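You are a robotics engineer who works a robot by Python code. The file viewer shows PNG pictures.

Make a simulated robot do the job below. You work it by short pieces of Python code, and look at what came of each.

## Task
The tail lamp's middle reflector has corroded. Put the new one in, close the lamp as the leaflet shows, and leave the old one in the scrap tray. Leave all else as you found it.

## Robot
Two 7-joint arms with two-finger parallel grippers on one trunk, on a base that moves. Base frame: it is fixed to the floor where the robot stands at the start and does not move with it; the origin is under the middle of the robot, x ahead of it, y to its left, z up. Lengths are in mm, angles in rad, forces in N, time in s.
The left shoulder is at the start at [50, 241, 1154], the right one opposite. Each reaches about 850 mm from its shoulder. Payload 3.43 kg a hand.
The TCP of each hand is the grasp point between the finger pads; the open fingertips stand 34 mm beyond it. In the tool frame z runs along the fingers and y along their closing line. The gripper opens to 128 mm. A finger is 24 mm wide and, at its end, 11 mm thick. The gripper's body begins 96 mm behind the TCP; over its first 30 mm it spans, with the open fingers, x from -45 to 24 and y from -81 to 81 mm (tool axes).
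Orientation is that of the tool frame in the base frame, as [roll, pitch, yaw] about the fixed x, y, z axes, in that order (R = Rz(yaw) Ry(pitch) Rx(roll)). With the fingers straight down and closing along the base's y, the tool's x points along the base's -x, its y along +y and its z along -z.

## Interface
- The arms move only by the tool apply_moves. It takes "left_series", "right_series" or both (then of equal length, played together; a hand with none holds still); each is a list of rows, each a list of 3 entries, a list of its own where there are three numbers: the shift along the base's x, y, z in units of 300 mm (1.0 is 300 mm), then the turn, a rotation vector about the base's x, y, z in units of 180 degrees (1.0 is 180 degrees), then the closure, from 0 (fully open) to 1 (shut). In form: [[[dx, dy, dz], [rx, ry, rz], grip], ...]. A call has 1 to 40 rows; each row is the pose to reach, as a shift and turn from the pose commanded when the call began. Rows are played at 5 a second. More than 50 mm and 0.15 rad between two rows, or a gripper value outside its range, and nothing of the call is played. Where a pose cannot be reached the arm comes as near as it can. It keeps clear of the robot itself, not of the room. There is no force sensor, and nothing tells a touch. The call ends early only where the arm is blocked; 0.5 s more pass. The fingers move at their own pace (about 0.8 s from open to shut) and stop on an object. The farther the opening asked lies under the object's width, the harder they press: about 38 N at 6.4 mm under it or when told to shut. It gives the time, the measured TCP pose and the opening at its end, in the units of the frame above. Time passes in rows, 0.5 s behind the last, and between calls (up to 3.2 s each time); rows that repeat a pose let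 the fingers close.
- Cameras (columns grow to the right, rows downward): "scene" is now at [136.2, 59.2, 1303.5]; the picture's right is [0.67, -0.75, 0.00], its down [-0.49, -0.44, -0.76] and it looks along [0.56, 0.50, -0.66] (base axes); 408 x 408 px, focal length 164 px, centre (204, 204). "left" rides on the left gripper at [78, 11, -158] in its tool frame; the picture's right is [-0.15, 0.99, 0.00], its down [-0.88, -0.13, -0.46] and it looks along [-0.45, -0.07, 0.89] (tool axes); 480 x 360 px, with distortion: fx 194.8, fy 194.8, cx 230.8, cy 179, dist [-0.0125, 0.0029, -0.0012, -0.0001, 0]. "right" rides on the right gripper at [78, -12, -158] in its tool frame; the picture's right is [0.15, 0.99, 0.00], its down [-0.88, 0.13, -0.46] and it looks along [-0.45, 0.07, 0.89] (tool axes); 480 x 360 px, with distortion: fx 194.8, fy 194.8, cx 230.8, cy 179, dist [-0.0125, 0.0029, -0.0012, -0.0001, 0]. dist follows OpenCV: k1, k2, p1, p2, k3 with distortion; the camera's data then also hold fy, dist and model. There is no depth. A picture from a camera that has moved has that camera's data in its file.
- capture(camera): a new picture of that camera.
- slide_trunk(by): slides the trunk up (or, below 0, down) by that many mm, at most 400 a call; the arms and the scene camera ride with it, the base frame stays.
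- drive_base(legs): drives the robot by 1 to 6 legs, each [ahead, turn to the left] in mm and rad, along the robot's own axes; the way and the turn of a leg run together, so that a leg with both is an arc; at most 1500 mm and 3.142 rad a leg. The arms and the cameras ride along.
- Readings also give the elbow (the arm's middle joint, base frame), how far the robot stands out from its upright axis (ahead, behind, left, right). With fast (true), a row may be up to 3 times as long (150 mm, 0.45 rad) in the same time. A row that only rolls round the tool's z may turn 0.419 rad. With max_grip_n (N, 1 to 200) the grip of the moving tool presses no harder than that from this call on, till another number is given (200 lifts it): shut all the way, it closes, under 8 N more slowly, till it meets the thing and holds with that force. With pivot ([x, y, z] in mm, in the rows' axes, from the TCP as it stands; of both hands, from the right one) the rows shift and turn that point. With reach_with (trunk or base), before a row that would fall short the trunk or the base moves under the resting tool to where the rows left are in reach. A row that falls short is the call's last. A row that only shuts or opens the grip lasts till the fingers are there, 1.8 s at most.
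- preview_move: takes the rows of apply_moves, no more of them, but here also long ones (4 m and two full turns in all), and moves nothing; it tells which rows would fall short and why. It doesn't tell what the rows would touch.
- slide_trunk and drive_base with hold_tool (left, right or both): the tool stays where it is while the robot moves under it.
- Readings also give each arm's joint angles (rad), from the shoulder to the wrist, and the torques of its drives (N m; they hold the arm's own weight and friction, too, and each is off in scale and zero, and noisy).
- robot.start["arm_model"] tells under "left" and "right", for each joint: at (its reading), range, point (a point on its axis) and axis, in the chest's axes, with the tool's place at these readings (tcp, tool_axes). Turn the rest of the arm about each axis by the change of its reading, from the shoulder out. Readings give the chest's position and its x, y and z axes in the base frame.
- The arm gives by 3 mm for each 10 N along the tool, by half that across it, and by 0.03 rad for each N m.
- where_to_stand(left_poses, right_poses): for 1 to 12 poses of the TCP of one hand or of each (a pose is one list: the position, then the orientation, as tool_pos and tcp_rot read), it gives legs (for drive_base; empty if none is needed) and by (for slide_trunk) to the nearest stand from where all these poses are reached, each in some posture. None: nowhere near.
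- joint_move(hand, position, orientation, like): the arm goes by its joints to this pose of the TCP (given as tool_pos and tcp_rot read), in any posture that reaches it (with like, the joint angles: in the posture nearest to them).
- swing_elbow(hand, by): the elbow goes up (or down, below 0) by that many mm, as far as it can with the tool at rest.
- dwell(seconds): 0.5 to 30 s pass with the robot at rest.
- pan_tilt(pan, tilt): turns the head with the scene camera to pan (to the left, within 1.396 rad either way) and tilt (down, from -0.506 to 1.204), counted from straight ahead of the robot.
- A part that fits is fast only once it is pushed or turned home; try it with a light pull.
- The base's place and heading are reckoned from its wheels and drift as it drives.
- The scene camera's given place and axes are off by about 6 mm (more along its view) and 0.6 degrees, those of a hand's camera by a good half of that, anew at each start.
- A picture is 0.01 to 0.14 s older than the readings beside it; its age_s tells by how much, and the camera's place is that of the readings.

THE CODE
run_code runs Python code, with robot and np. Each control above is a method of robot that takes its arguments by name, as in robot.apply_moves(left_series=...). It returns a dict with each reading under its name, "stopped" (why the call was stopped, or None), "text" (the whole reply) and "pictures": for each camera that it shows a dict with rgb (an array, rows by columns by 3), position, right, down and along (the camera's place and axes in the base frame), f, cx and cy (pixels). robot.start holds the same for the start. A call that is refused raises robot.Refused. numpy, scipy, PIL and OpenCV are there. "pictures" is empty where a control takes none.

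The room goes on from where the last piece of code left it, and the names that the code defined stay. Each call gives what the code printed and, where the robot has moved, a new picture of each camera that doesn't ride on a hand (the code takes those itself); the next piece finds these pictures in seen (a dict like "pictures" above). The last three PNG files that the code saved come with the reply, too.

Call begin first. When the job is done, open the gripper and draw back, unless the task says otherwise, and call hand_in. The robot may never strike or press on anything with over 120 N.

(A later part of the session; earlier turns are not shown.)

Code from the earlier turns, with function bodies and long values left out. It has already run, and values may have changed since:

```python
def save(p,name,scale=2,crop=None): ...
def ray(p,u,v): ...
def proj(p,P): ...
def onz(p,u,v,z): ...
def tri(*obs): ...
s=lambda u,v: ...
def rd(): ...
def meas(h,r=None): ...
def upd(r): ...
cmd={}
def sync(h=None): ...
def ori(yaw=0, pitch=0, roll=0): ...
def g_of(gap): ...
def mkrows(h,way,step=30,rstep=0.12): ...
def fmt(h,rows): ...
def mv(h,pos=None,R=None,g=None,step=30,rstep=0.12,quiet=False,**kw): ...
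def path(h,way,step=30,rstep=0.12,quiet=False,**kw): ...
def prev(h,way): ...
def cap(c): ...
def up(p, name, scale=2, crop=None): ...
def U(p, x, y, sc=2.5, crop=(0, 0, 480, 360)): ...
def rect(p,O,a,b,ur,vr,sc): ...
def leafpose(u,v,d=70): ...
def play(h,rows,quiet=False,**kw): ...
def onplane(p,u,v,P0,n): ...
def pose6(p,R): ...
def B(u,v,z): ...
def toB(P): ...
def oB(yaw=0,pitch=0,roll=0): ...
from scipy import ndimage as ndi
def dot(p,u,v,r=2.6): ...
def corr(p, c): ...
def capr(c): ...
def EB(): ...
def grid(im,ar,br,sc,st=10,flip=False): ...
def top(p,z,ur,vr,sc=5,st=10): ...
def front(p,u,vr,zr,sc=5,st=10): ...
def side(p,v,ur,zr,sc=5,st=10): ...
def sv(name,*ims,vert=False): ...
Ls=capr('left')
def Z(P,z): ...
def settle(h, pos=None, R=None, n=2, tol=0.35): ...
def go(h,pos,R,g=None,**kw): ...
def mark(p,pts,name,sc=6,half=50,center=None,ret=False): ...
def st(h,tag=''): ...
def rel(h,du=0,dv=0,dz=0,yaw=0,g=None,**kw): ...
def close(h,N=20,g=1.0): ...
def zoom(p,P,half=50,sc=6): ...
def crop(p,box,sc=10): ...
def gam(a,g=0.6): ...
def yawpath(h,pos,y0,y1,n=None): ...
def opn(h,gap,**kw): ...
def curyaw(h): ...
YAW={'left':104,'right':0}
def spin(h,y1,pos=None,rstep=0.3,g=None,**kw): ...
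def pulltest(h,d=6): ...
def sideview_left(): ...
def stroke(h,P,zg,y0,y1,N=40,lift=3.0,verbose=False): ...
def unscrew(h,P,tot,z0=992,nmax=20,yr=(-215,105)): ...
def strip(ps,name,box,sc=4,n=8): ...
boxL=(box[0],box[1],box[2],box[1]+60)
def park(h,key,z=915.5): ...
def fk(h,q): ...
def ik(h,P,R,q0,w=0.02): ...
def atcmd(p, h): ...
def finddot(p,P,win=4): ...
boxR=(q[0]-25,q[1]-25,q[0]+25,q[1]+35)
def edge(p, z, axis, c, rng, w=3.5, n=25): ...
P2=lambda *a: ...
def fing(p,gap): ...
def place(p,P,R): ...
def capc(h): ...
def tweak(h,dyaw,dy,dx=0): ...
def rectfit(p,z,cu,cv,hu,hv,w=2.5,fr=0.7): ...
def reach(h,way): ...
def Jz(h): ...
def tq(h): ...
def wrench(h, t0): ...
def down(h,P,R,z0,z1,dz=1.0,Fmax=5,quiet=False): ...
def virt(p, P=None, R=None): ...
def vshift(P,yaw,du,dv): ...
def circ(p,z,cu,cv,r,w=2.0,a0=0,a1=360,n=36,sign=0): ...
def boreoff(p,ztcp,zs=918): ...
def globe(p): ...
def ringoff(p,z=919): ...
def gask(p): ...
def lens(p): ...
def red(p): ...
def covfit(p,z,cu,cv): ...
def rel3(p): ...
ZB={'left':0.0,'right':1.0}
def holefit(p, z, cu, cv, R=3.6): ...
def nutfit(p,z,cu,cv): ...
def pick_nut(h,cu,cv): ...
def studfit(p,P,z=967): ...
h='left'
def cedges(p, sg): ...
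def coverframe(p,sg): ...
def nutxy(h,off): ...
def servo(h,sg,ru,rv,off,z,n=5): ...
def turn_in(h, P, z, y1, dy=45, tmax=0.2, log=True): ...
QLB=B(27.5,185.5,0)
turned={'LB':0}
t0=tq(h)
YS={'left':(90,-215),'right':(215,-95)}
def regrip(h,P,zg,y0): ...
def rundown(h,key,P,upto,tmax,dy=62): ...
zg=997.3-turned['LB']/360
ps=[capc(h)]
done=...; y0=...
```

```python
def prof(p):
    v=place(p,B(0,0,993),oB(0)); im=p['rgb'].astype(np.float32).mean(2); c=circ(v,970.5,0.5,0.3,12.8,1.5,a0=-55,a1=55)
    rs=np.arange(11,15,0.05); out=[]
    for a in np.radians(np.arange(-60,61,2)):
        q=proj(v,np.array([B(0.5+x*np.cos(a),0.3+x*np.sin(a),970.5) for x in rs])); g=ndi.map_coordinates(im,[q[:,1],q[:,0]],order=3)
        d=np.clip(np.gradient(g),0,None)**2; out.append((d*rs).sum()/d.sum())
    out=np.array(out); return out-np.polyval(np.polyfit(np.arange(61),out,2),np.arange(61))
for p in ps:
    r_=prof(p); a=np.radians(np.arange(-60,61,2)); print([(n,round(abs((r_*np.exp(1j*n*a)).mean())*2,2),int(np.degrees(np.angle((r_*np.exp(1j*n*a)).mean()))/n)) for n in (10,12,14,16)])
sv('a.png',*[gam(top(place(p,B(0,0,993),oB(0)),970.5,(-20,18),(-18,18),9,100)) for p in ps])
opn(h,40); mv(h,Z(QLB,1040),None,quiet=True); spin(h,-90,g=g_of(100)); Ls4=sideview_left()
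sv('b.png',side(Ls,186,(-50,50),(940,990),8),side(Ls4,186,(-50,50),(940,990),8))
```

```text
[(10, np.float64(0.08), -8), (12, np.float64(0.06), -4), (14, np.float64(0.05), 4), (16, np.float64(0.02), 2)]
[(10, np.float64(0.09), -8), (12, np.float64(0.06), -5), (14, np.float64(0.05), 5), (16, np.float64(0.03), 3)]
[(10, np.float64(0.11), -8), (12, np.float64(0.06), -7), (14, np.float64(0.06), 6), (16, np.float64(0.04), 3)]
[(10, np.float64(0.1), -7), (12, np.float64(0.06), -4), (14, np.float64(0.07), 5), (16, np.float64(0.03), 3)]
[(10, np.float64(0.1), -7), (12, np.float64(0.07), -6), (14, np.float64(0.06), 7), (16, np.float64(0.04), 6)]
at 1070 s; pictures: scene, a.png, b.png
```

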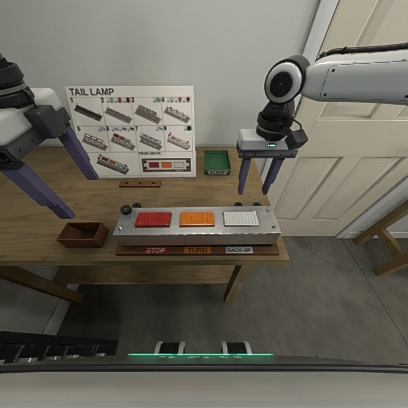

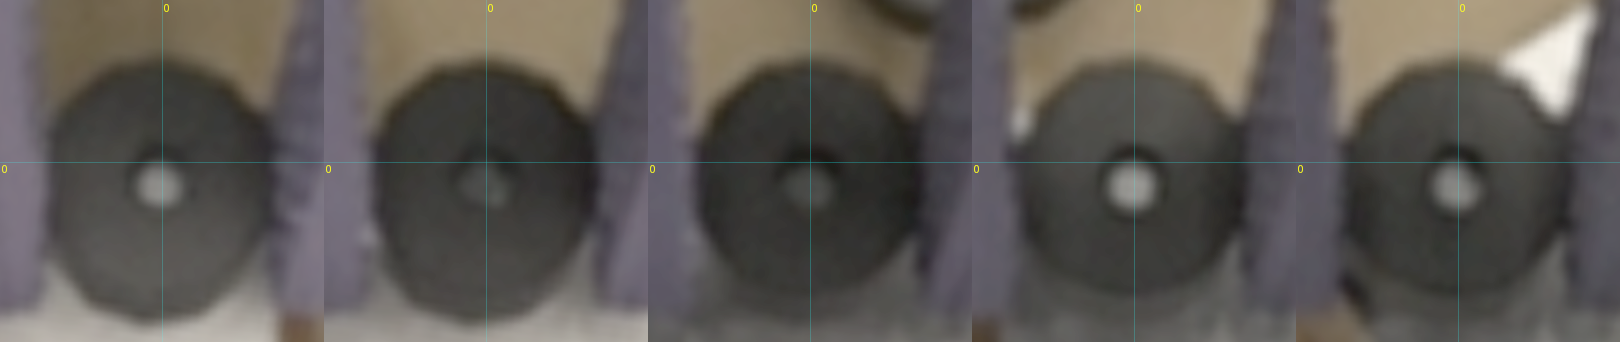

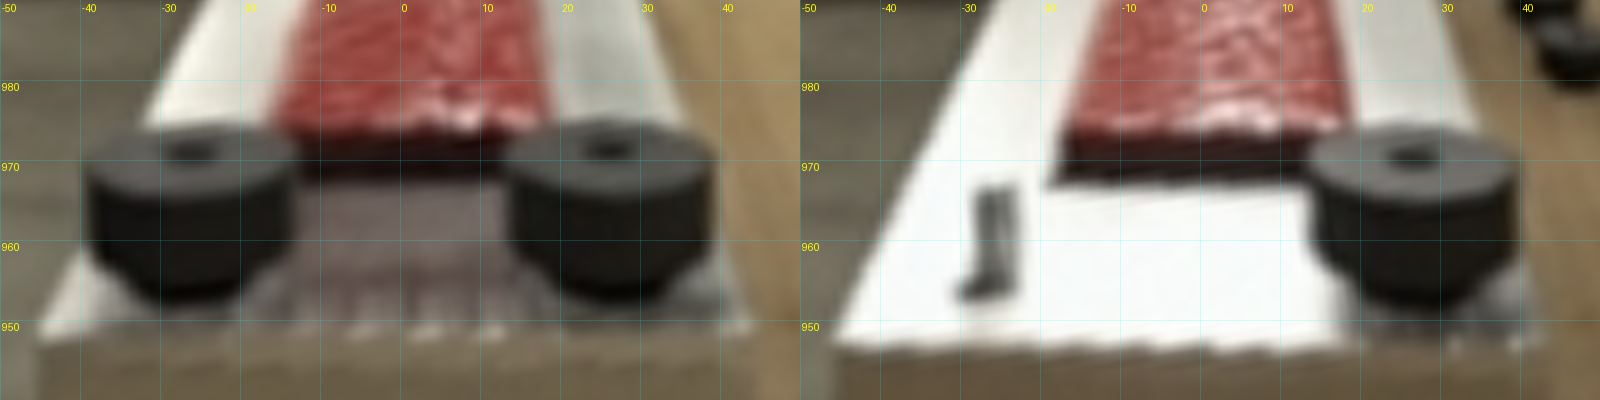

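```python
mv('left',B(40,300,1060),oB(-90),quiet=True)
h='right'; offR,ps=pick_nut(h,100.5,-191)
mv(h,B(10,-262,1058),None,quiet=True); spin(h,-90); mv(h,B(10,-262,985),None,quiet=True,step=12); pv=capc(h)
sv('a.png',top(pv,968,(-50,50),(-215,-140),10,5)); sv('b.png',*[gam(crop(q,boxR,6)) for q in ps])
P2(circ(pv,968,26.5,-185.5,2.3,1.3),circ(pv,968,-26.5,-185.5,2.3,1.3))
P2(edge(pv,955.5,'u',42,(-190,-155),3.5),edge(pv,955.5,'u',-42,(-190,-155),3.5),edge(pv,955.5,'v',-199.5,(-36,-14),3.5),edge(pv,955.5,'v',-199.5,(14,38),3.5))
```

```text
nut [ 100.46 -190.18    3.4     0.26]
nut [ 101.39 -190.48    3.32    0.17]
 right at [ 100.13 -189.8   917.4 ] lag [-1.27  0.68 -1.1 ] [ 0.24  0.21 -0.06] gap 24.0 tq [12.49, -0.61, 7.66, -1.16, 0.07, -0.03, 0.04]
nut in hand [-0.62  0.66  3.41  0.09]
[  26.18 -185.75    2.55    0.19] [ -27.07 -185.26    2.06    0.04]
[43.   -0.05  0.02] [-44.89   0.64   0.03] [-199.48   -0.33    0.03] [-199.5     0.12    0.03]
at 1084 s; pictures: scene, a.png, b.png
```

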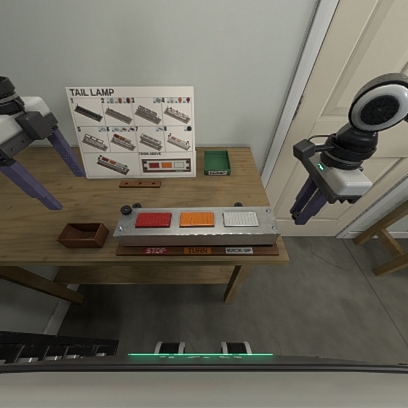

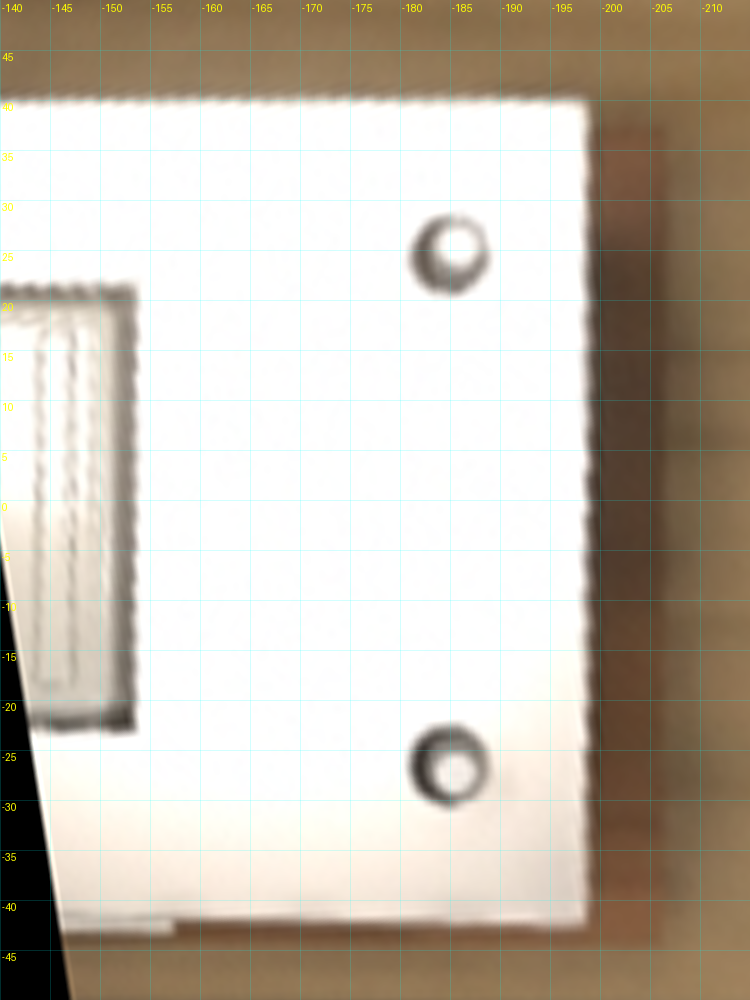

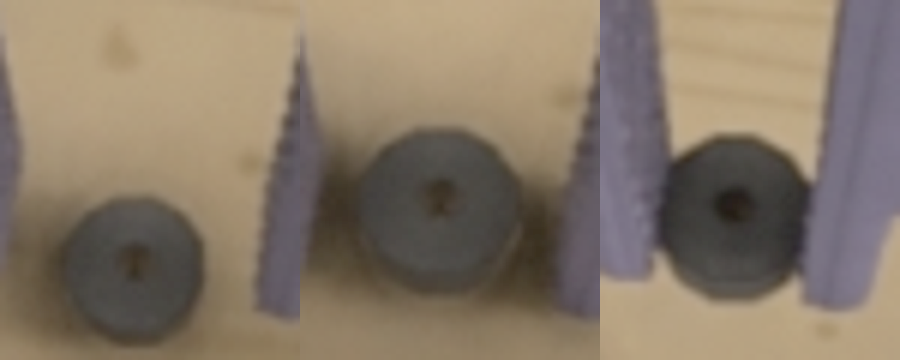

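```python
def rwidth():
    p=capc('right'); a=edge(p,955.5,'u',42.5,(-190,-160),3.5); b=edge(p,955.5,'u',-43.5,(-190,-160),3.5); return a[0]-b[0]
print(rwidth())
h='left'; mv(h,Z(QLB,1040),oB(-90),g_of(38),quiet=True); YAW[h]=-90
regrip(h,QLB,993.2,-200)
for k in range(6):
    spin(h,YAW[h]+45,rstep=0.2); turned['LB']-=45; print(turned['LB'],tq(h)[6],'width at right end %.1f'%rwidth())
pv=capc('right'); sv('a.png',top(pv,968,(-50,50),(-215,-140),10,5))
```

```text
88.07174719960616
1600.0 0.04 width at right end 87.4
1555.0 0.02 width at right end 86.8
1510.0 0.03 width at right end 86.3
1465.0 0.03 width at right end 85.9
1420.0 0.05 width at right end 85.7
1375.0 0.03 width at right end 85.4
at 1098 s; pictures: scene, a.png
```

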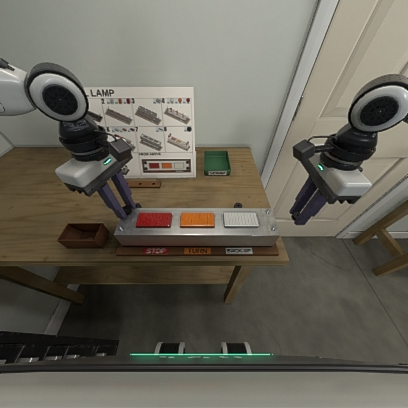

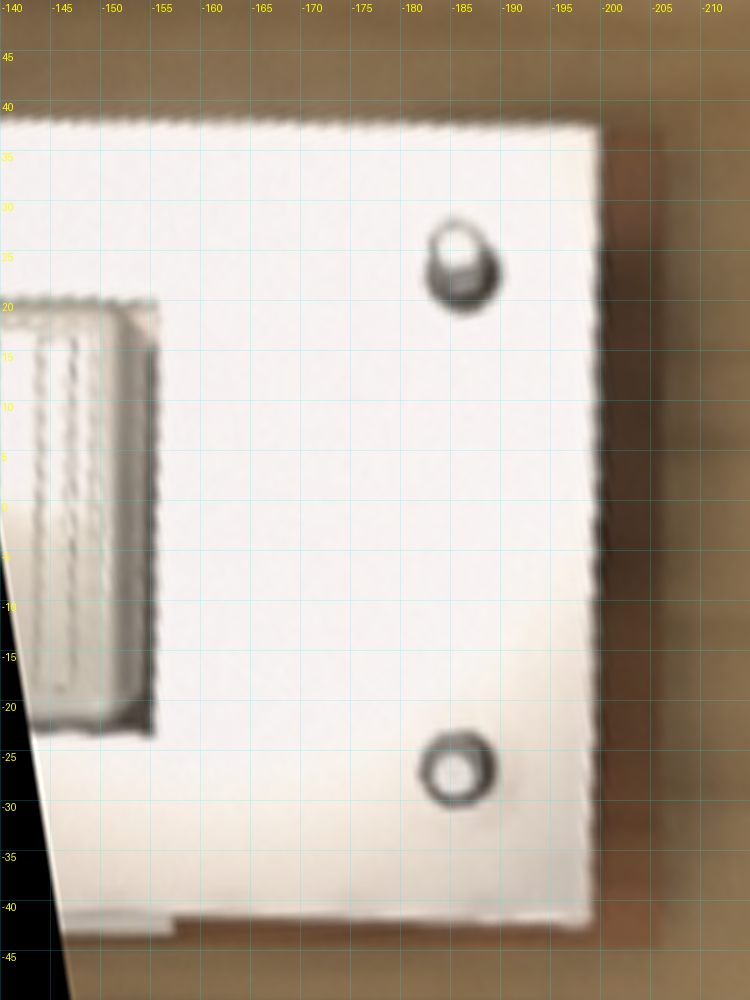

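```python
regrip(h,QLB,993.6,-120)
for k in range(3):
    spin(h,YAW[h]+40,rstep=0.2); turned['LB']-=40; print(turned['LB'],tq(h)[6],'width at right end %.1f'%rwidth())
opn(h,40); mv(h,Z(QLB,1030),None,quiet=True); spin(h,0); print(rwidth())
pv=capc('right'); sv('a.png',top(pv,968,(-50,50),(-215,-140),10,5))
P2(circ(pv,968,25.5,-185.7,2.2,1.0),circ(pv,968,-27,-185.3,2.2,1.0))
P2(edge(pv,955.5,'u',41,(-190,-160),3.5),edge(pv,955.5,'u',-43.5,(-190,-160),3.5),edge(pv,955.5,'v',-200,(-36,-14),3.5),edge(pv,955.5,'v',-200,(14,36),3.5))
```

```text
1335.0 0.02 width at right end 85.3
1295.0 0.06 width at right end 85.2
1255.0 0.0 width at right end 85.1
84.93632980012316
[  25.33 -185.62    2.      0.15] [ -27.14 -185.63    2.      0.09]
[40.59  0.86  0.03] [-44.35   1.3    0.02] [-200.41   -0.56    0.03] [-200.84   -0.59    0.03]
at 1109 s; pictures: scene, a.png
```

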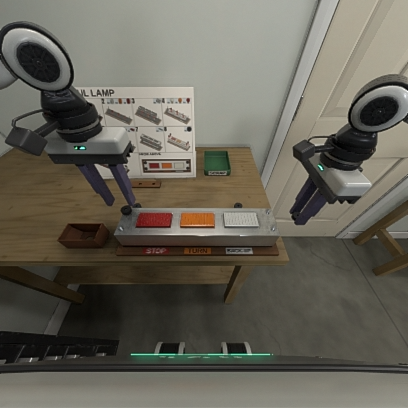

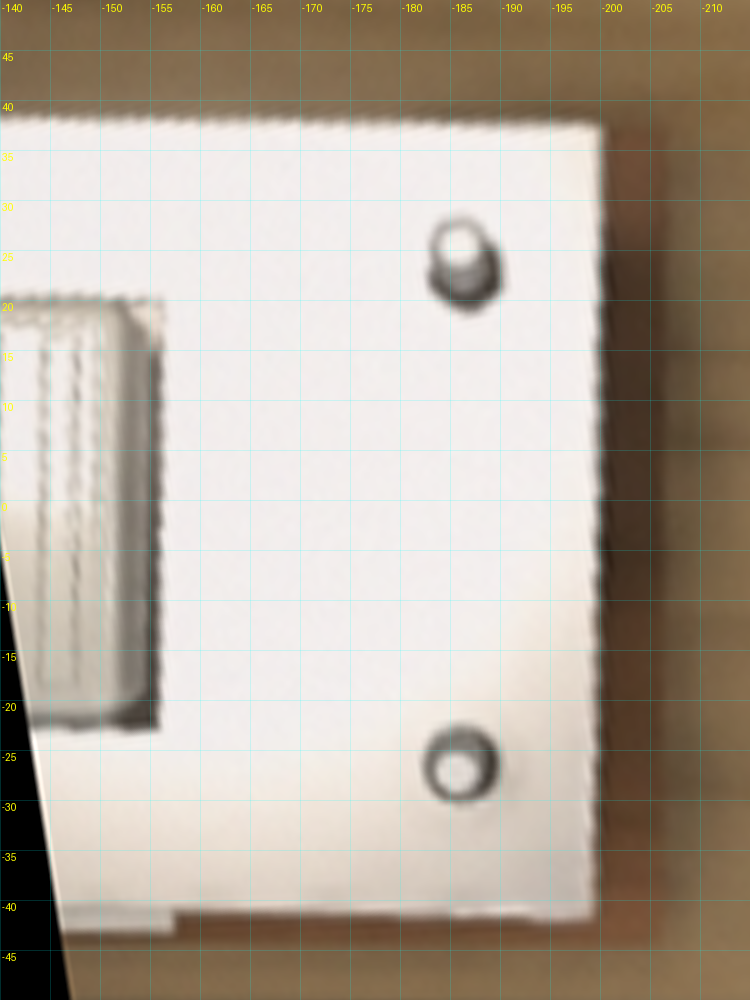

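```python
def roff():
    p=capc('right'); a=edge(p,955.5,'u',41.5,(-190,-160),3.5); b=edge(p,955.5,'u',-43.3,(-190,-160),3.5); e=edge(p,955.5,'v',-200,(-36,36),3.5)
    return p,np.array([(a[0]+b[0])/2-(-0.9),e[0]-(-185.6-14.1),(a[1]+b[1])/2,a[0]-b[0]])
spin(h,-90.2,g=g_of(108)); mv(h,B(-0.5,0,1030),None,quiet=True); mv(h,B(-0.5,0,954),None,quiet=True,step=8); p=capc(h); P2(covfit(p,954.5,0,0)); P2(roff()[1])
close(h,30); P2('gripped',roff()[1])
for k in range(4):
    p,e=roff()
    if abs(e[0])<0.3 and abs(e[1])<0.3: break
    rel(h,du=-np.clip(e[0],-0.7,0.7),dv=-np.clip(e[1],-0.7,0.7)); P2(toB(cmd[h][0]),roff()[1])
opn(h,108); pv,e=roff(); P2('released',e); mv(h,Z(cmd[h][0],1040),None,quiet=True,step=12)
mv(h,B(12,262,1040),None,quiet=True); spin(h,90); mv(h,B(12,262,1000),None,quiet=True,step=12); pl=capc(h)
sv('a.png',top(pl,967,(-50,50),(140,215),9,5),top(pv,968,(-50,50),(-215,-140),9,5))
```

```text
[  1.73   0.5   84.31  67.01  44.57 -46.33]
[-1.02 -0.93  1.02 84.9 ]
gripped [-1.19 -1.    0.73 84.92]
[  0.2   0.7 954. ] [-0.38 -0.13  0.65 84.83]
[  0.59   0.81 954.  ] [-0.43 -0.15  0.58 84.82]
[  1.04   0.95 954.  ] [ 0.33 -0.25  0.53 84.76]
[  0.71   1.2  954.  ] [ 0.06  0.44  0.57 84.87]
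released [ 0.08  0.44  0.53 84.84]
at 1128 s; pictures: scene, a.png
```

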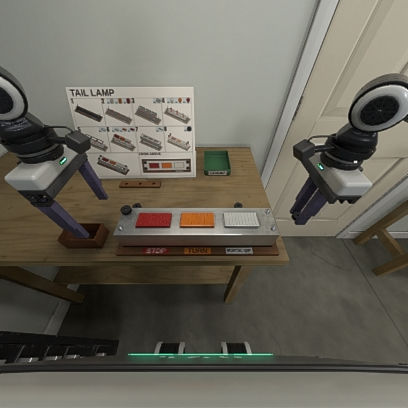

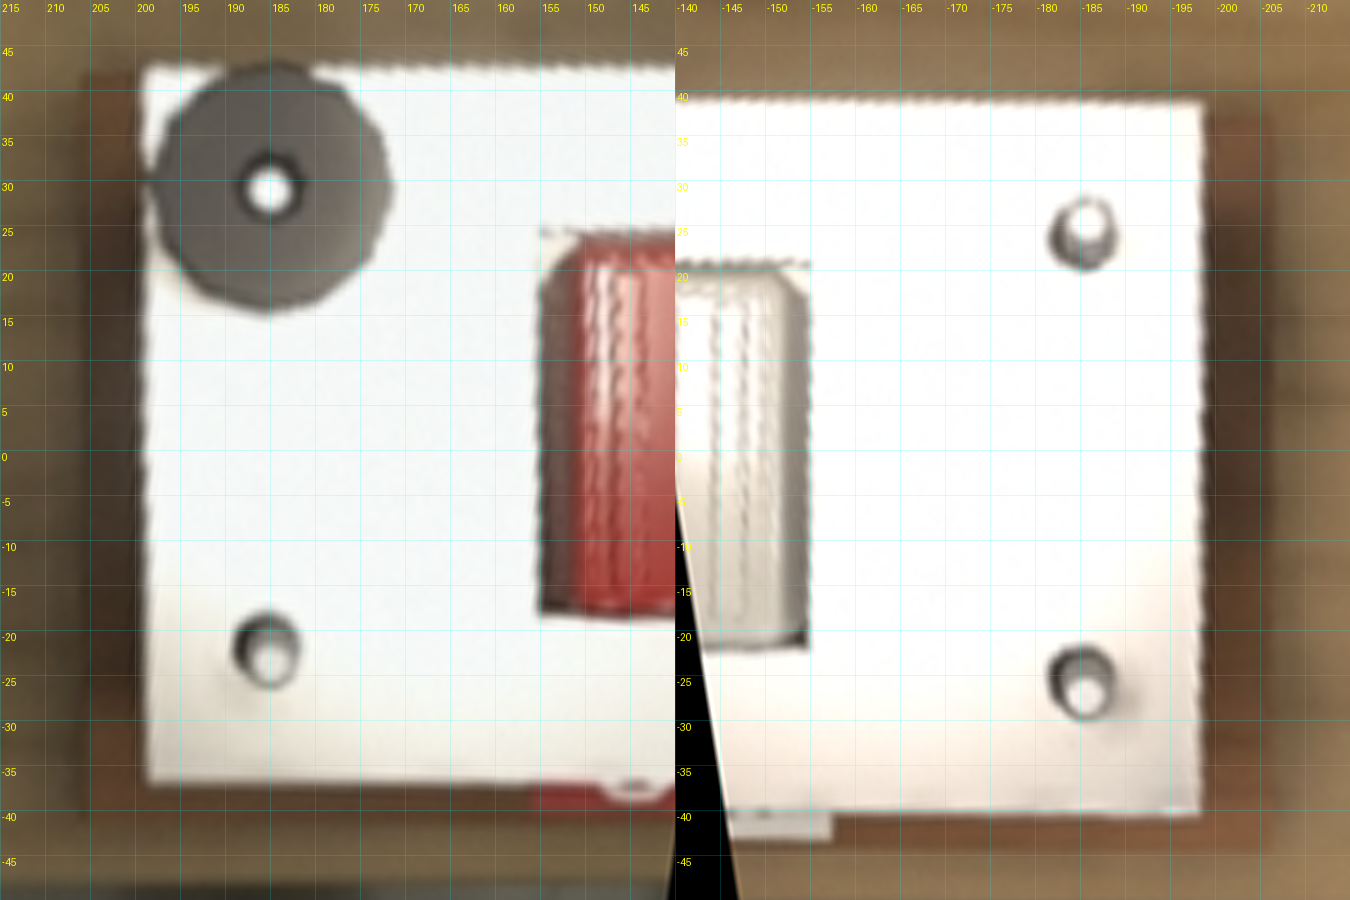

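```python
mv('left',B(12,262,1050),None,g_of(42),quiet=True); spin('left',0); mv('left',B(60,280,1050),None,quiet=True)
def coverframe(p,sg):
    z=954.5+ZB[p['cam']]; r=sorted((sg*118,sg*160))
    a=edge(p,z,'u',42,r,3.8); b=edge(p,z,'u',-42.5,r,3.8)
    side_=-np.sign(toB(p['tp'])[0])
    e=edge(p,z,'v',sg*199.5,sorted((side_*14,side_*38)),3.5)
    return (a[0]+b[0])/2,e[0],np.array([a[0]-b[0],a[2],b[2],e[2]])
h='right'
mv(h,B(10,-262,1030),None,quiet=True); mv(h,B(-26.5,-185.5,1030),None,quiet=True); mv(h,B(-26.5,-185.5,1010),None,quiet=True,step=6)
p=servo(h,-1,-26.65,13.7,offR,1010); sv('a.png',top(p,955.5,(-60,60),(-230,-100),6))
c=cmd[h][0]; z,ct=down(h,c,oB(YAW[h]),1008,993,1.0,5); print(z,ct); p=capc(h); sv('b.png',gam(crop(p,boxR,10)))
```

```text
stud [ -26.88 -186.45] err [-1.04 -1.58] [85.21  0.04  0.06  0.06]
stud [ -26.69 -186.74] err [-0.02 -0.6 ] [85.24  0.03  0.08  0.03]
stud [ -26.67 -187.16] err [ 0.01 -0.54] [85.24  0.03  0.07  0.04]
stud [ -26.73 -186.67] err [-0.05  0.39] [85.18  0.03  0.06  0.04]
stud [ -26.67 -187.15] err [ 0.05 -0.4 ] [85.28  0.04  0.07  0.03]
z 1007.0 [ -27.2  -188.89 1006.3 ] lag -0.7 F [ 0.4  0.5 -0.8] M [-0.15  0.07  0.05]
z 1006.0 [ -27.26 -188.58 1005.8 ] lag -0.2 F [ 1.7 -0.3 -1.6] M [0.02 0.56 0.06]
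z 1005.0 [ -26.3 -186.9 1005.9] lag 0.9 F [ 0.6  0.3 -1. ] M [-0.38  0.15  0.  ]
z 1004.0 [ -26.9  -187.52 1003.4 ] lag -0.6 F [ 0.1 -3.4 -1.4] M [0.23 0.08 0.11]
z 1003.0 [ -27.62 -187.62 1002.4 ] lag -0.6 F [-0.7 -1.1 -0.9] M [ 0.04 -0.17 -0.02]
z 1002.0 [ -26.37 -188.   1002.9 ] lag 0.9 F [-1.9 -4.  -1.3] M [ 0.33 -0.49  0.01]
z 1001.0 [ -26.04 -188.56 1001.4 ] lag 0.4 F [-0.5 -3.8 -1.1] M [ 0.12 -0.13  0.03]
z 1000.0 [ -26.04 -188.56 1001.2 ] lag 1.2 F [ 0.8 -3.2 -2.7] M [0.03 0.06 0.04]
z 999.0 [ -26.72 -188.36  998.2 ] lag -0.8 F [ 1.3 -4.1 -0.7] M [-0.02  0.23  0.05]
z 998.0 [ -27.37 -187.25  997.4 ] lag -0.6 F [ 0.1 -4.6 -2.3] M [ 0.24 -0.01  0.06]
z 997.0 [ -27.38 -187.35  997.4 ] lag 0.4 F [ 1.  -0.5 -3.3] M [-0.64  0.21 -0.01]
z 996.0 [ -27.38 -187.35  997.4 ] lag 1.4 F [ 1.8 -1.2 -5. ] M [-0.4   0.36 -0.02]
z 995.0 [ -27.38 -187.35  997.4 ] lag 2.4 F [ 1.8 -1.  -7.5] M [-0.32  0.32  0.01]
995.0 True
at 1144 s; pictures: scene, a.png, b.png
```

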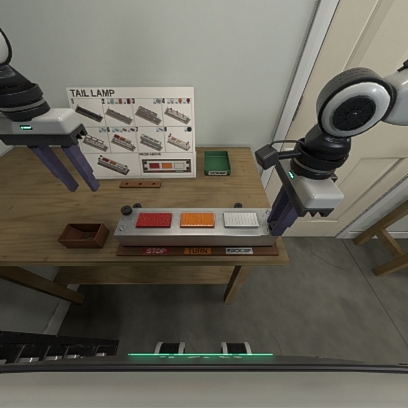

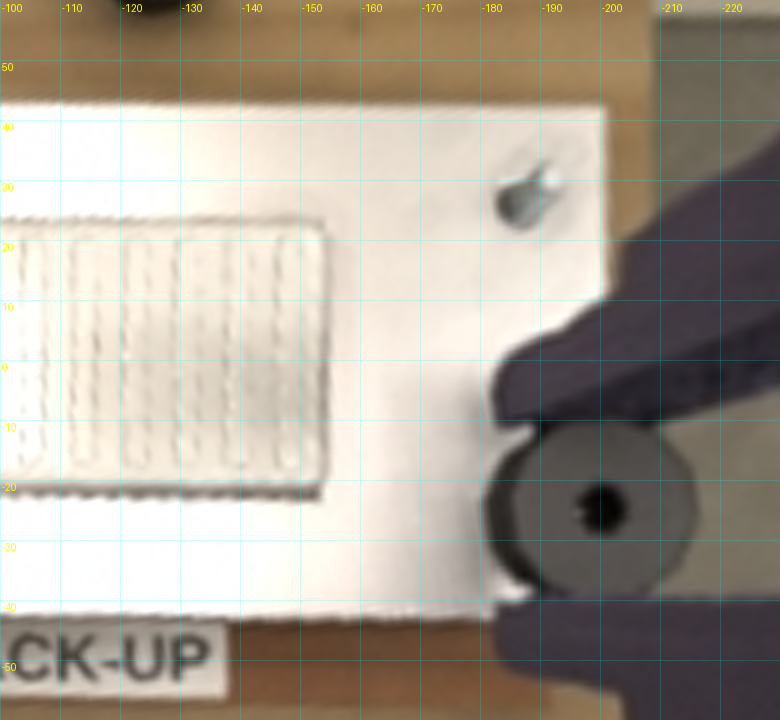

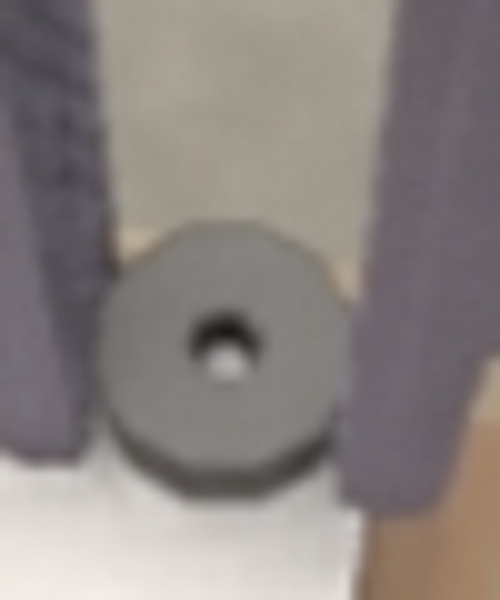

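```python
QRF=B(-26.5,-186.4,0)
def start_thread(h,key,P,zc):
    mv(h,Z(P,zc+1.0),None,quiet=True); spin(h,YS[h][0],rstep=0.25); mv(h,Z(P,zc),None,quiet=True); st(h,'wound')
    y0=YAW[h]; done,z=turn_in(h,P,zc,YS[h][1],62,0.2); turned[key]=y0-YAW[h]
    t0=tq(h); z0=meas(h)[0][2]; rel(h,dz=6.5,step=1.5); st(h,'pull'); P2(wrench(h,t0)); rise=meas(h)[0][2]-z0; rel(h,dz=-4.5,step=1.5)
    return rise<1.0
ok=start_thread(h,'RF',QRF,996.0); print(ok)
if ok: print(rundown(h,'RF',QRF,1230,0.16)); sv('a.png',gam(crop(capc(h),boxR,10)))
```

```text
wound right at [ -26.43 -185.67  996.  ] lag [0.07 0.73 0.  ] [ 0.13 -0.43  0.55] gap 25.2 tq [8.41, -0.45, 6.3, -0.85, -0.29, -0.5, -0.2]
153: 0.07/0.3/996.1  91: 0.10/0.4/996.4  29: 0.07/0.3/995.5  -33: 0.05/0.3/996.0  -95: 0.01/0.9/995.1
pull right at [ -26.93 -185.7   995.1 ] lag [-0.43  0.7  -6.88] [ 0.35 -0.13  0.68] gap 25.1 tq [13.06, -0.32, 8.43, -3.58, -0.33, -1.42, -0.05]
[ 0.79 -1.73 15.7  -0.21  0.75  0.07]
True
153: 0.04/-0.0/996.9  91: 0.06/-0.1/995.9  29: 0.07/-0.0/995.8  -33: 0.08/-0.1/995.7  -95: 0.04/-0.2/995.5
RF 620 False
153: 0.05/-0.2/996.2  91: 0.10/-0.1/994.0  29: 0.05/-0.4/995.1  -33: 0.06/-0.1/994.8  -95: 0.07/-0.0/994.6
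RF 930 False
153: 0.03/-0.3/994.4  91: 0.03/-0.3/994.5  29: -0.03/-0.2/994.3  -33: 0.07/-0.4/995.0  -85: 0.10/0.1/994.8
RF 1230 False
False
at 1207 s; pictures: scene, a.png
```

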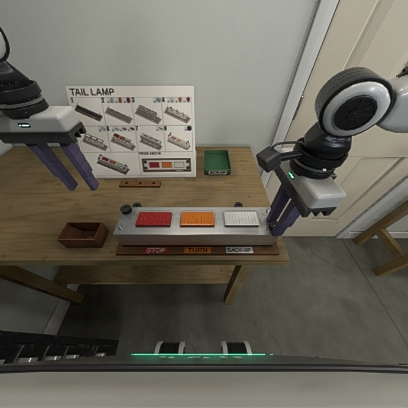

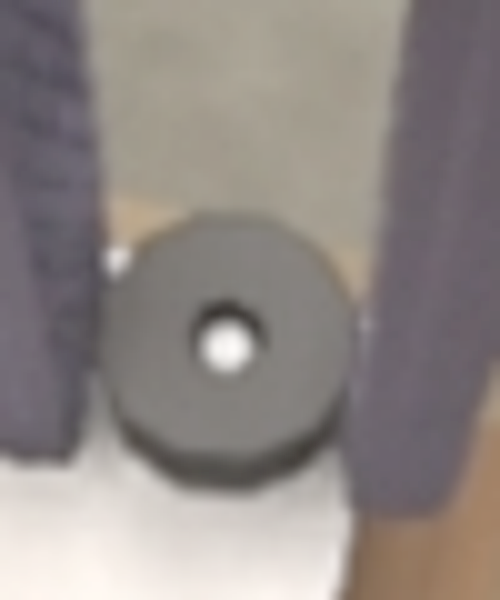

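```python
opn(h,42); mv(h,Z(QRF,1030),None,quiet=True,step=12); spin(h,0); mv(h,B(100,-130,1030),None,quiet=True)
offR,ps=pick_nut(h,100.5,-130)
mv(h,B(26,-186,1055),None,quiet=True); spin(h,-90); mv(h,B(26,-186,1010),None,quiet=True,step=6); p=capc(h); sv('a.png',top(p,955.5,(-60,60),(-230,-100),6)); P2(*coverframe(p,-1))
```

```text
nut [ 102.01 -128.16    3.39    0.19]
nut [ 101.72 -130.25    3.1     0.19]
 right at [ 102.91 -130.57  917.8 ] lag [ 1.19 -0.32 -0.7 ] [-0.08  0.28 -0.17] gap 24.1 tq [13.6, -0.53, 8.03, -0.57, 0.11, 0.05, 0.0]
nut in hand [-0.98  0.77  3.45  0.06]
-1.5337091760280686 -198.6358739224315 [85.81  0.06  0.11  0.68]
at 1225 s; pictures: scene, a.png
```

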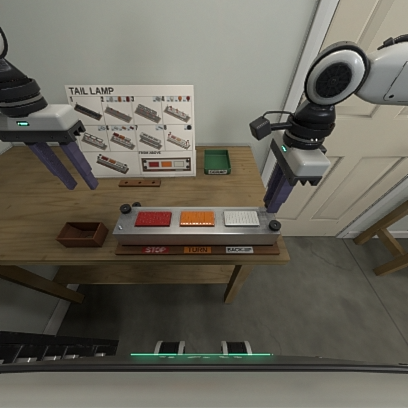

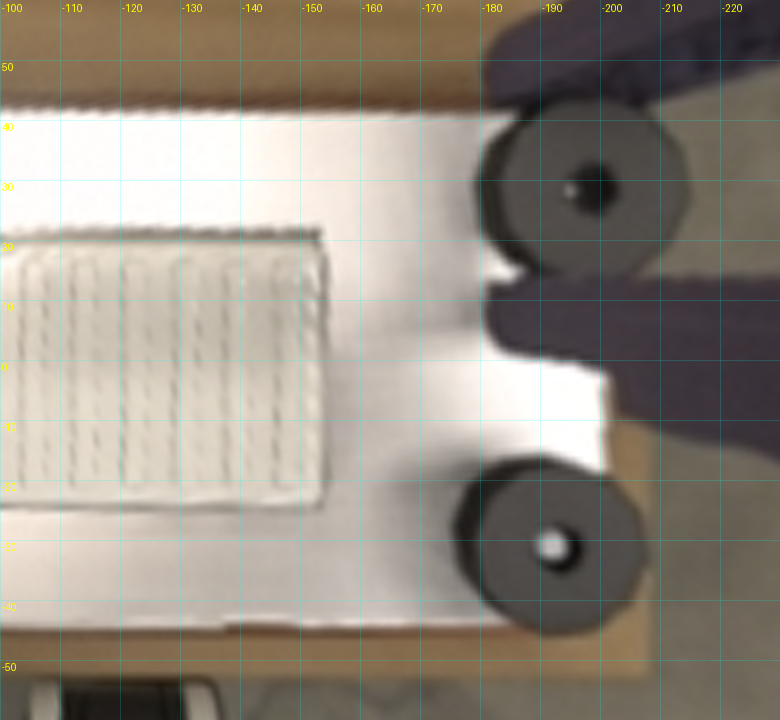

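```python
def servo2(h,Pref,d,off,z,n=5):
    zs=967+ZB[h]
    for i in range(n):
        p=capc(h); ref=toB(onz(p,*finddot(p,Z(Pref,zs),3),zs))[:2]; goal=ref+d; e=goal-nutxy(h,off); P2('ref',ref,'err',e)
        assert np.linalg.norm(e)<4
        if np.linalg.norm(e)<0.35: break
        c=toB(cmd[h][0]); mv(h,B(c[0]+e[0]*0.7,c[1]+e[1]*0.7,z),None,quiet=True)
    return p
p=servo2(h,QRF,np.array([52.5,0.1]),offR,1010)
c=cmd[h][0]; z,ct=down(h,c,oB(YAW[h]),1008,993,1.0,5); print(z,ct); p=capc(h); sv('b.png',gam(crop(p,boxR,10)))
```

```text
ref [ -28.08 -187.06] err [-2.35 -1.94]
ref [ -27.89 -187.09] err [-0.52 -0.62]
ref [ -28.19 -187.41] err [-0.45 -0.51]
ref [ -28.11 -187.25] err [-0.05  0.02]
z 1007.0 [  23.63 -186.9  1005.2 ] lag -1.8 F [-0.1  0.5  0.1] M [-0.19  0.13  0.  ]
z 1006.0 [  23.98 -187.96 1005.3 ] lag -0.7 F [ 0.  -2.2 -0.7] M [0.05 0.17 0.02]
z 1005.0 [  24.24 -187.59 1004.4 ] lag -0.6 F [2.5 2.3 0.2] M [-0.9   0.71 -0.02]
z 1004.0 [  24.05 -188.88 1003.  ] lag -1.0 F [-1.6 -0.7 -0.7] M [ 0.02  0.09 -0.06]
z 1003.0 [  24.05 -188.88 1002.9 ] lag -0.1 F [-2.3 -1.5 -0.3] M [ 0.17  0.08 -0.02]
z 1002.0 [  24.39 -188.62 1001.6 ] lag -0.4 F [ 1.   1.1 -0.7] M [-0.59  0.46 -0.05]
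z 1001.0 [  24.17 -187.38  999.9 ] lag -1.1 F [-0.4 -2.2 -1.6] M [-0.03  0.09  0.06]
z 1000.0 [  25.7  -188.62  999.5 ] lag -0.5 F [ 0.4 -2.3 -1.7] M [-0.13  0.26  0.01]
z 999.0 [  25.23 -187.74  997.7 ] lag -1.3 F [ 0.7 -2.5 -0.4] M [-0.12  0.21  0.02]
z 998.0 [  25.29 -187.34  997.6 ] lag -0.4 F [-0.5 -2.6 -1.3] M [-0.02 -0.1   0.  ]
z 997.0 [  25.17 -187.43  997.6 ] lag 0.6 F [-0.4 -1.5 -1.9] M [-0.31  0.8   0.07]
z 996.0 [  25.17 -187.43  997.6 ] lag 1.6 F [-1.   0.2 -4.8] M [-0.66  0.35 -0.01]
z 995.0 [  25.17 -187.43  997.6 ] lag 2.6 F [-0.4 -1.4 -6.8] M [-0.08  0.29 -0.02]
995.0 True
at 1234 s; pictures: scene, b.png
```

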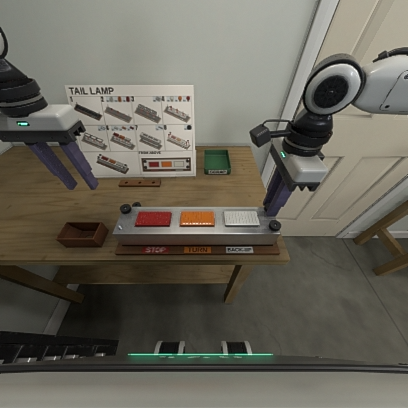

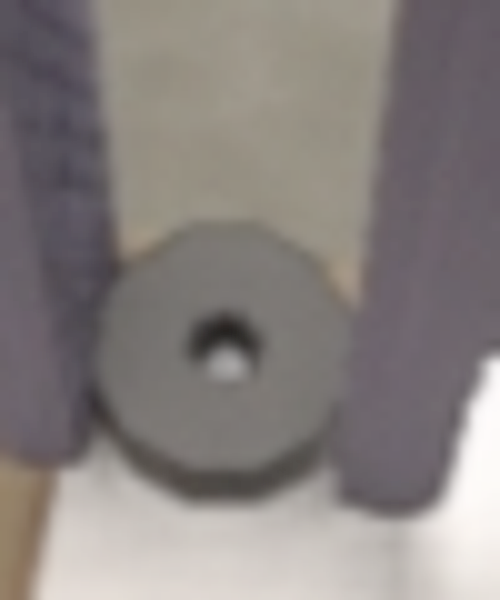

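```python
QRB=B(25.6,-186.6,0)
def start_thread(h,key,P,zc,wind=True):
    if wind:
        mv(h,Z(cmd[h][0],zc+5),None,quiet=True,step=2); st(h,'eased'); mv(h,Z(P,zc+5),None,quiet=True); spin(h,YS[h][0],rstep=0.25); st(h,'wound')
    mv(h,Z(P,zc),None,quiet=True,step=1.5); st(h,'down')
    y0=YAW[h]; done,z=turn_in(h,P,zc,YS[h][1],62,0.2); turned[key]=y0-YAW[h]
    t0=tq(h); z0=meas(h)[0][2]; rel(h,dz=6,step=1.5); st(h,'pull'); P2(wrench(h,t0)); rise=meas(h)[0][2]-z0; rel(h,dz=-4,step=1.5)
    return rise<1.0
ok=start_thread(h,'RB',QRB,996.0); print(ok)
if ok: print(rundown(h,'RB',QRB,1230,0.16)); sv('a.png',gam(crop(capc(h),boxR,10)))
```

```text
eased right at [  23.38 -187.26 1000.3 ] lag [-0.3   0.88 -0.7 ] [ 0.4  -0.38  0.09] gap 24.2 tq [10.95, -0.25, 6.84, -1.05, 0.3, -0.67, -0.02]
wound right at [  25.88 -186.72 1002.  ] lag [ 0.28 -0.12  1.  ] [ 0.02  0.02 -0.03] gap 24.2 tq [11.5, -1.32, 7.92, -0.89, -0.61, 0.56, -0.05]
down right at [  24.24 -186.88  998.5 ] lag [-1.36 -0.28  2.5 ] [ 0.17 -0.23  0.09] gap 24.2 tq [9.45, 0.1, 6.67, -0.63, -0.6, 0.56, 0.07]
153: 0.02/0.4/997.8  91: 0.10/0.4/996.0  29: 0.05/-0.2/997.2  -33: 0.02/-0.2/997.1  -95: 0.08/-0.0/995.6
pull right at [  24.72 -187.76  995.6 ] lag [-0.88 -1.16 -5.88] [-0.01  0.15 -0.01] gap 24.2 tq [14.04, -1.48, 10.53, -3.55, -0.87, 0.71, -0.07]
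[ 2.68 -2.06 12.65  0.07  0.16  0.15]
True
153: 0.04/-0.1/995.0  91: 0.01/-0.0/995.6  29: 0.06/-0.0/995.4  -33: 0.07/-0.1/995.2  -95: 0.08/-0.1/995.2
RB 620 False
153: 0.02/-0.1/995.5  91: 0.08/-0.4/994.5  29: 0.11/-0.2/994.3  -33: 0.07/-0.1/994.1  -95: 0.07/-0.2/994.2
RB 930 False
153: 0.03/-0.4/993.7  91: 0.06/-0.4/993.6  29: 0.08/-0.0/994.0  -33: 0.10/-0.1/993.9  -85: 0.07/-0.2/993.7
RB 1230 False
False
at 1299 s; pictures: scene, a.png
```

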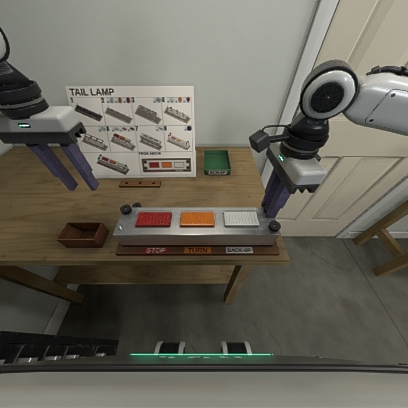

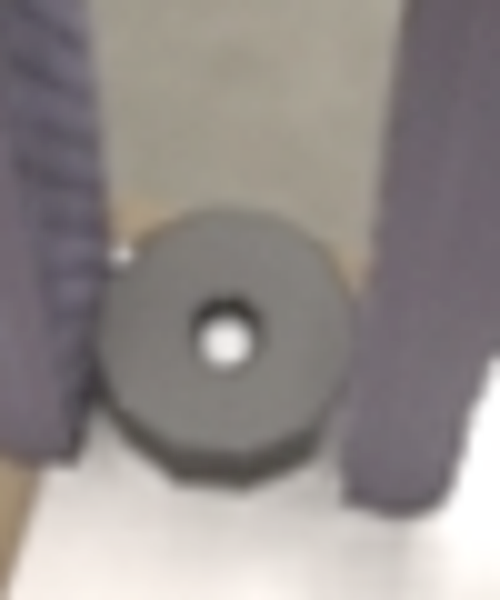

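```python
opn(h,40); mv(h,Z(QRB,1030),None,quiet=True,step=12); spin(h,0)
h='left'; mv(h,B(101,199,1040),oB(0),quiet=True); YAW[h]=0
offL,ps=pick_nut(h,101.3,199)
mv(h,B(-25,185.5,1055),None,quiet=True); spin(h,90); mv(h,B(-25,185.5,1009),None,quiet=True,step=6)
p=servo2(h,QLB,np.array([-52.4,-0.1]),offL,1009); sv('a.png',top(p,967,(-60,60),(100,230),6))
c=cmd[h][0]; z,ct=down(h,c,oB(YAW[h]),1007,992,1.0,5); print(z,ct); p=capc(h); sv('b.png',gam(crop(p,boxL,10)))
```

```text
nut [100.98 199.6    3.37   0.2 ]
nut [100.8  200.02   3.47   0.14]
 left at [101.06 199.14 917.4 ] lag [ 0.26 -0.88 -0.1 ] [ 0.11 -0.1  -0.  ] gap 23.9 tq [13.23, -0.58, 5.82, -1.14, 0.09, -0.05, -0.04]
nut in hand [0.48 0.32 3.42 0.08]
ref [ 28.07 185.51] err [ 0.99 -0.57]
ref [ 27.62 185.85] err [-0.16  0.17]
z 1006.0 [ -23.93  185.14 1005.5 ] lag -0.5 F [-0.1 -0.4 -0. ] M [ 0.11 -0.05  0.05]
z 1005.0 [ -25.04  183.79 1004.6 ] lag -0.4 F [ 0.5 -1.2  0. ] M [0.31 0.1  0.05]
z 1004.0 [ -25.24  183.82 1004.6 ] lag 0.6 F [-0.1  0.9  1.2] M [-0.18  0.06 -0.01]
z 1003.0 [ -24.43  184.51 1002.8 ] lag -0.2 F [-0.4  0.2 -0.1] M [-0.04 -0.12  0.04]
z 1002.0 [ -23.78  183.4  1000.8 ] lag -1.2 F [ 0.2 -0.5 -0.3] M [0.11 0.03 0.04]
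z 1001.0 [ -24.39  184.1  1000.2 ] lag -0.8 F [-0.3 -0.2 -0. ] M [ 0.05 -0.07  0.04]
z 1000.0 [-25.03 185.91 999.4 ] lag -0.6 F [ 1.6 -1.8  1.3] M [ 0.47  0.55 -0.03]
z 999.0 [-24.26 184.99 999.3 ] lag 0.3 F [-0.4 -0.4 -0.2] M [ 0.11 -0.12  0.04]
z 998.0 [-23.93 185.14 997.1 ] lag -0.9 F [ 0.8 -1.2  0.8] M [0.38 0.37 0.02]
z 997.0 [-25.73 184.6  996.9 ] lag -0.1 F [-1.9  1.5  1.8] M [-0.19 -0.31  0.04]
z 996.0 [-25.73 184.6  996.9 ] lag 0.9 F [-0.1  0.   1.9] M [0.26 0.33 0.  ]
z 995.0 [-25.83 184.62 996.8 ] lag 1.8 F [ 1.3 -1.6 -2.4] M [ 0.43  0.36 -0.01]
z 994.0 [-25.84 184.52 996.8 ] lag 2.8 F [ 1.1 -1.8 -3.4] M [ 0.26  0.35 -0.02]
z 993.0 [-25.84 184.52 996.8 ] lag 3.8 F [ 2.2 -3.2 -7.8] M [0.47 0.35 0.01]
993.0 True
at 1325 s; pictures: scene, a.png, b.png
```

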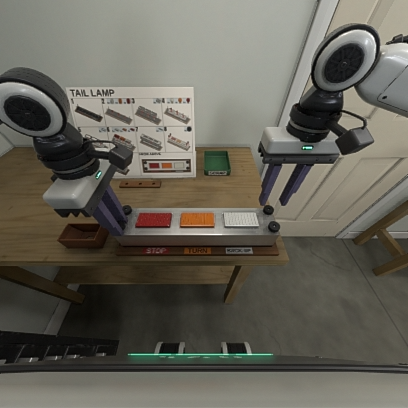

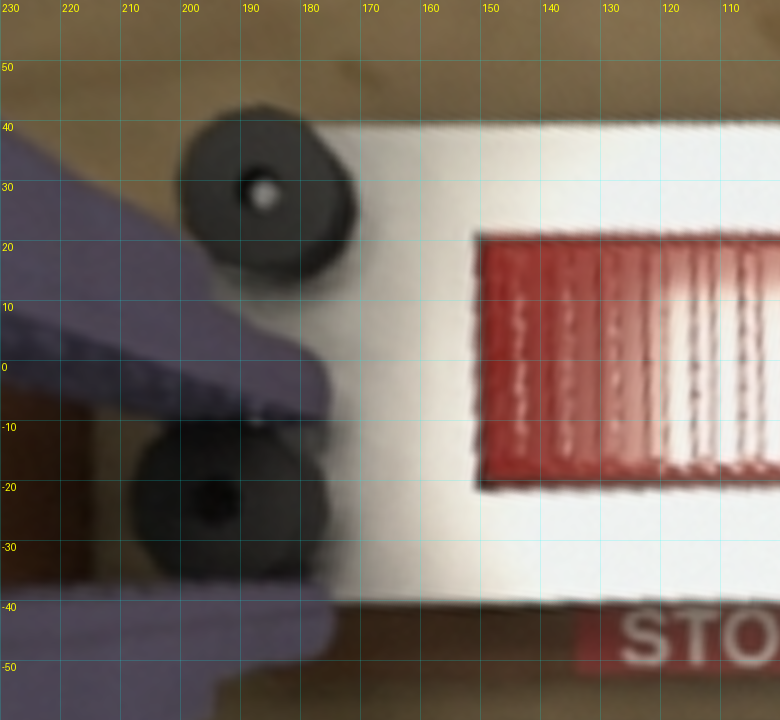

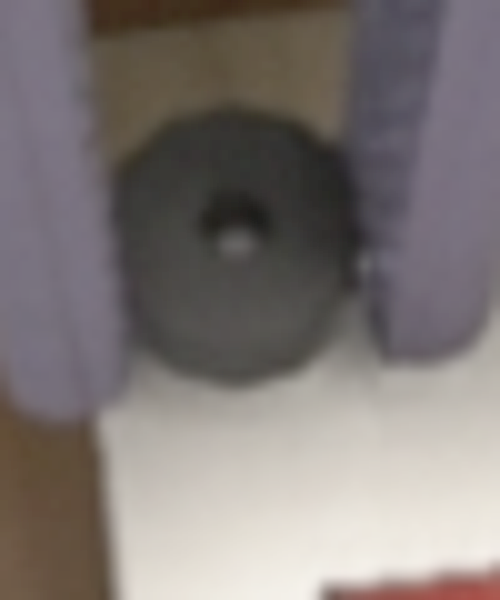

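```python
QLF=B(-24.9,185.4,0)
ok=start_thread(h,'LF',QLF,995.0,wind=False); print(ok)
if ok: print(rundown(h,'LF',QLF,1220,0.18)); sv('a.png',gam(crop(capc(h),boxL,10)))
print(turned)
```

```text
down left at [-25.74 184.5  996.8 ] lag [-0.84 -0.9   1.8 ] [0.05 0.04 0.13] gap 23.9 tq [8.46, -1.97, 4.05, -1.39, -0.02, 0.26, -0.02]
28: 0.10/-0.3/996.1  -34: 0.09/-0.0/996.1  -96: 0.11/-0.2/995.1  -158: 0.04/-0.0/994.4  -215: 0.10/0.1/995.3
pull left at [-24.57 184.23 995.3 ] lag [ 0.33 -1.17 -5.18] [ 0.11 -0.25  0.02] gap 23.9 tq [12.34, -0.98, 7.68, -1.49, 0.83, -0.71, -0.1]
[-0.46  1.48 13.56 -0.07  0.46  0.  ]
True
28: 0.08/-0.2/995.6  -34: 0.05/0.1/995.4  -96: 0.12/-0.4/995.2  -158: 0.12/-0.2/995.1  -215: 0.06/-0.1/995.1
LF 610 False
28: 0.09/-0.3/993.7  -34: 0.12/0.1/994.3  -96: 0.10/-0.4/994.1  -158: 0.09/-0.1/994.9  -215: 0.09/0.2/995.2
LF 915 False
28: 0.09/-0.0/993.3  -34: 0.08/-0.2/994.0  -96: 0.07/-0.2/993.8  -158: 0.09/-0.1/994.7  -215: 0.06/-0.1/994.6
LF 1220 False
False
{'LB': 1255.0, 'RF': 1230, 'RB': 1230, 'LF': 1220}
at 1383 s; pictures: scene, a.png
```

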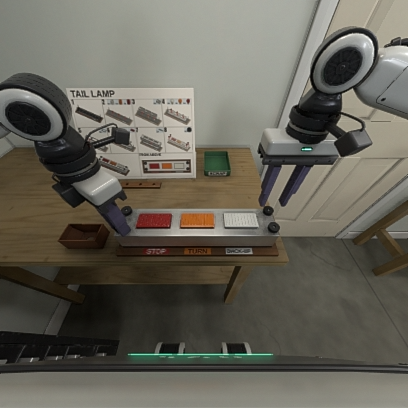

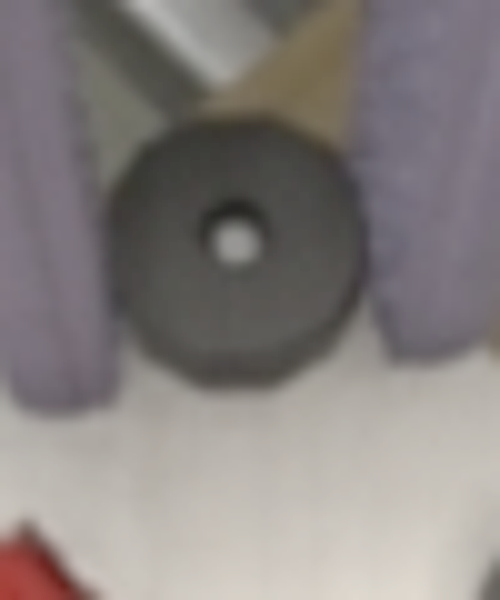

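```python
Q={'LF':('left',QLF),'RB':('right',QRB),'LB':('left',QLB),'RF':('right',QRF)}
def leave(h):
    opn(h,38); mv(h,Z(cmd[h][0],1016),None,quiet=True,step=10)
def tighten(key,upto,dT=0.1,dy=10):
    h,P=Q[key]; y0=60 if h=='left' else 120; zg=997.3+ZB[h]-turned[key]/360.
    if cmd[h][0][2]<1010: leave(h)
    mv(h,Z(P,1016),None,quiet=True); regrip(h,P,zg,y0); g0=rd()[h+'_finger_gap']
    print(key,'from',turned[key],end=':  ')
    done,z=turn_in(h,P,zg,y0-(upto-turned[key]),dy,(0.09 if h=='left' else 0.06)+dT); turned[key]+=y0-YAW[h]
    print('   ->',turned[key],done,'gap',g0,rd()[h+'_finger_gap']); leave(h); return done
for upto in (1320,1380):
    for key in ('LF','RB','LB','RF'): tighten(key,upto,dy=15)
```

```text
LF from 1220:  45: 0.09/-0.0/993.1  30: 0.11/-0.1/993.1  15: 0.09/-0.1/993.0  0: 0.08/-0.1/993.0  -15: 0.09/0.1/993.0  -30: 0.12/-0.0/992.9  -40: 0.01/-0.0/992.9
   -> 1320 False gap 25.7 25.7
RB from 1230:  105: 0.10/-0.0/993.7  90: 0.06/-0.1/994.4  75: 0.10/-0.0/994.4  60: 0.05/0.2/995.1  45: 0.13/0.3/995.0  30: 0.11/0.2/995.0
   -> 1320 False gap 25.9 25.9
LB from 1255.0:  45: 0.11/0.1/994.3  30: 0.09/0.1/994.3  15: 0.09/-0.0/994.2  0: 0.11/-0.2/994.2  -5: 0.10/-0.1/993.4
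   -> 1320.0 False gap 25.6 25.6
RF from 1230:  105: 0.06/0.1/994.0  90: 0.09/0.2/993.9  75: 0.06/0.3/993.9  60: -0.01/0.2/993.9  45: 0.12/0.1/993.8  30: 0.08/0.0/993.8
   -> 1320 False gap 23.9 23.9
LF from 1320:  45: 0.14/0.1/992.3  30: 0.14/-0.1/992.3  15: -0.03/0.0/992.2  0: 0.15/-0.2/992.2
   -> 1380 False gap 25.2 25.2
RB from 1320:  105: 0.04/0.3/992.9  90: 0.15/0.3/992.9  75: 0.10/-0.0/992.9  60: 0.16/0.1/992.8
   -> 1380 False gap 25.6 25.6
LB from 1320.0:  45: 0.09/0.2/992.6  30: 0.11/0.0/992.5  15: -0.03/0.1/992.5  0: 0.12/0.1/992.5
   -> 1380.0 False gap 24.4 24.4
RF from 1320:  105: 0.09/0.0/994.9  90: 0.04/0.1/994.9  75: 0.12/0.1/993.6  60: 0.08/0.2/993.6
   -> 1380 False gap 23.9 23.9
at 1476 s; pictures: scene
```

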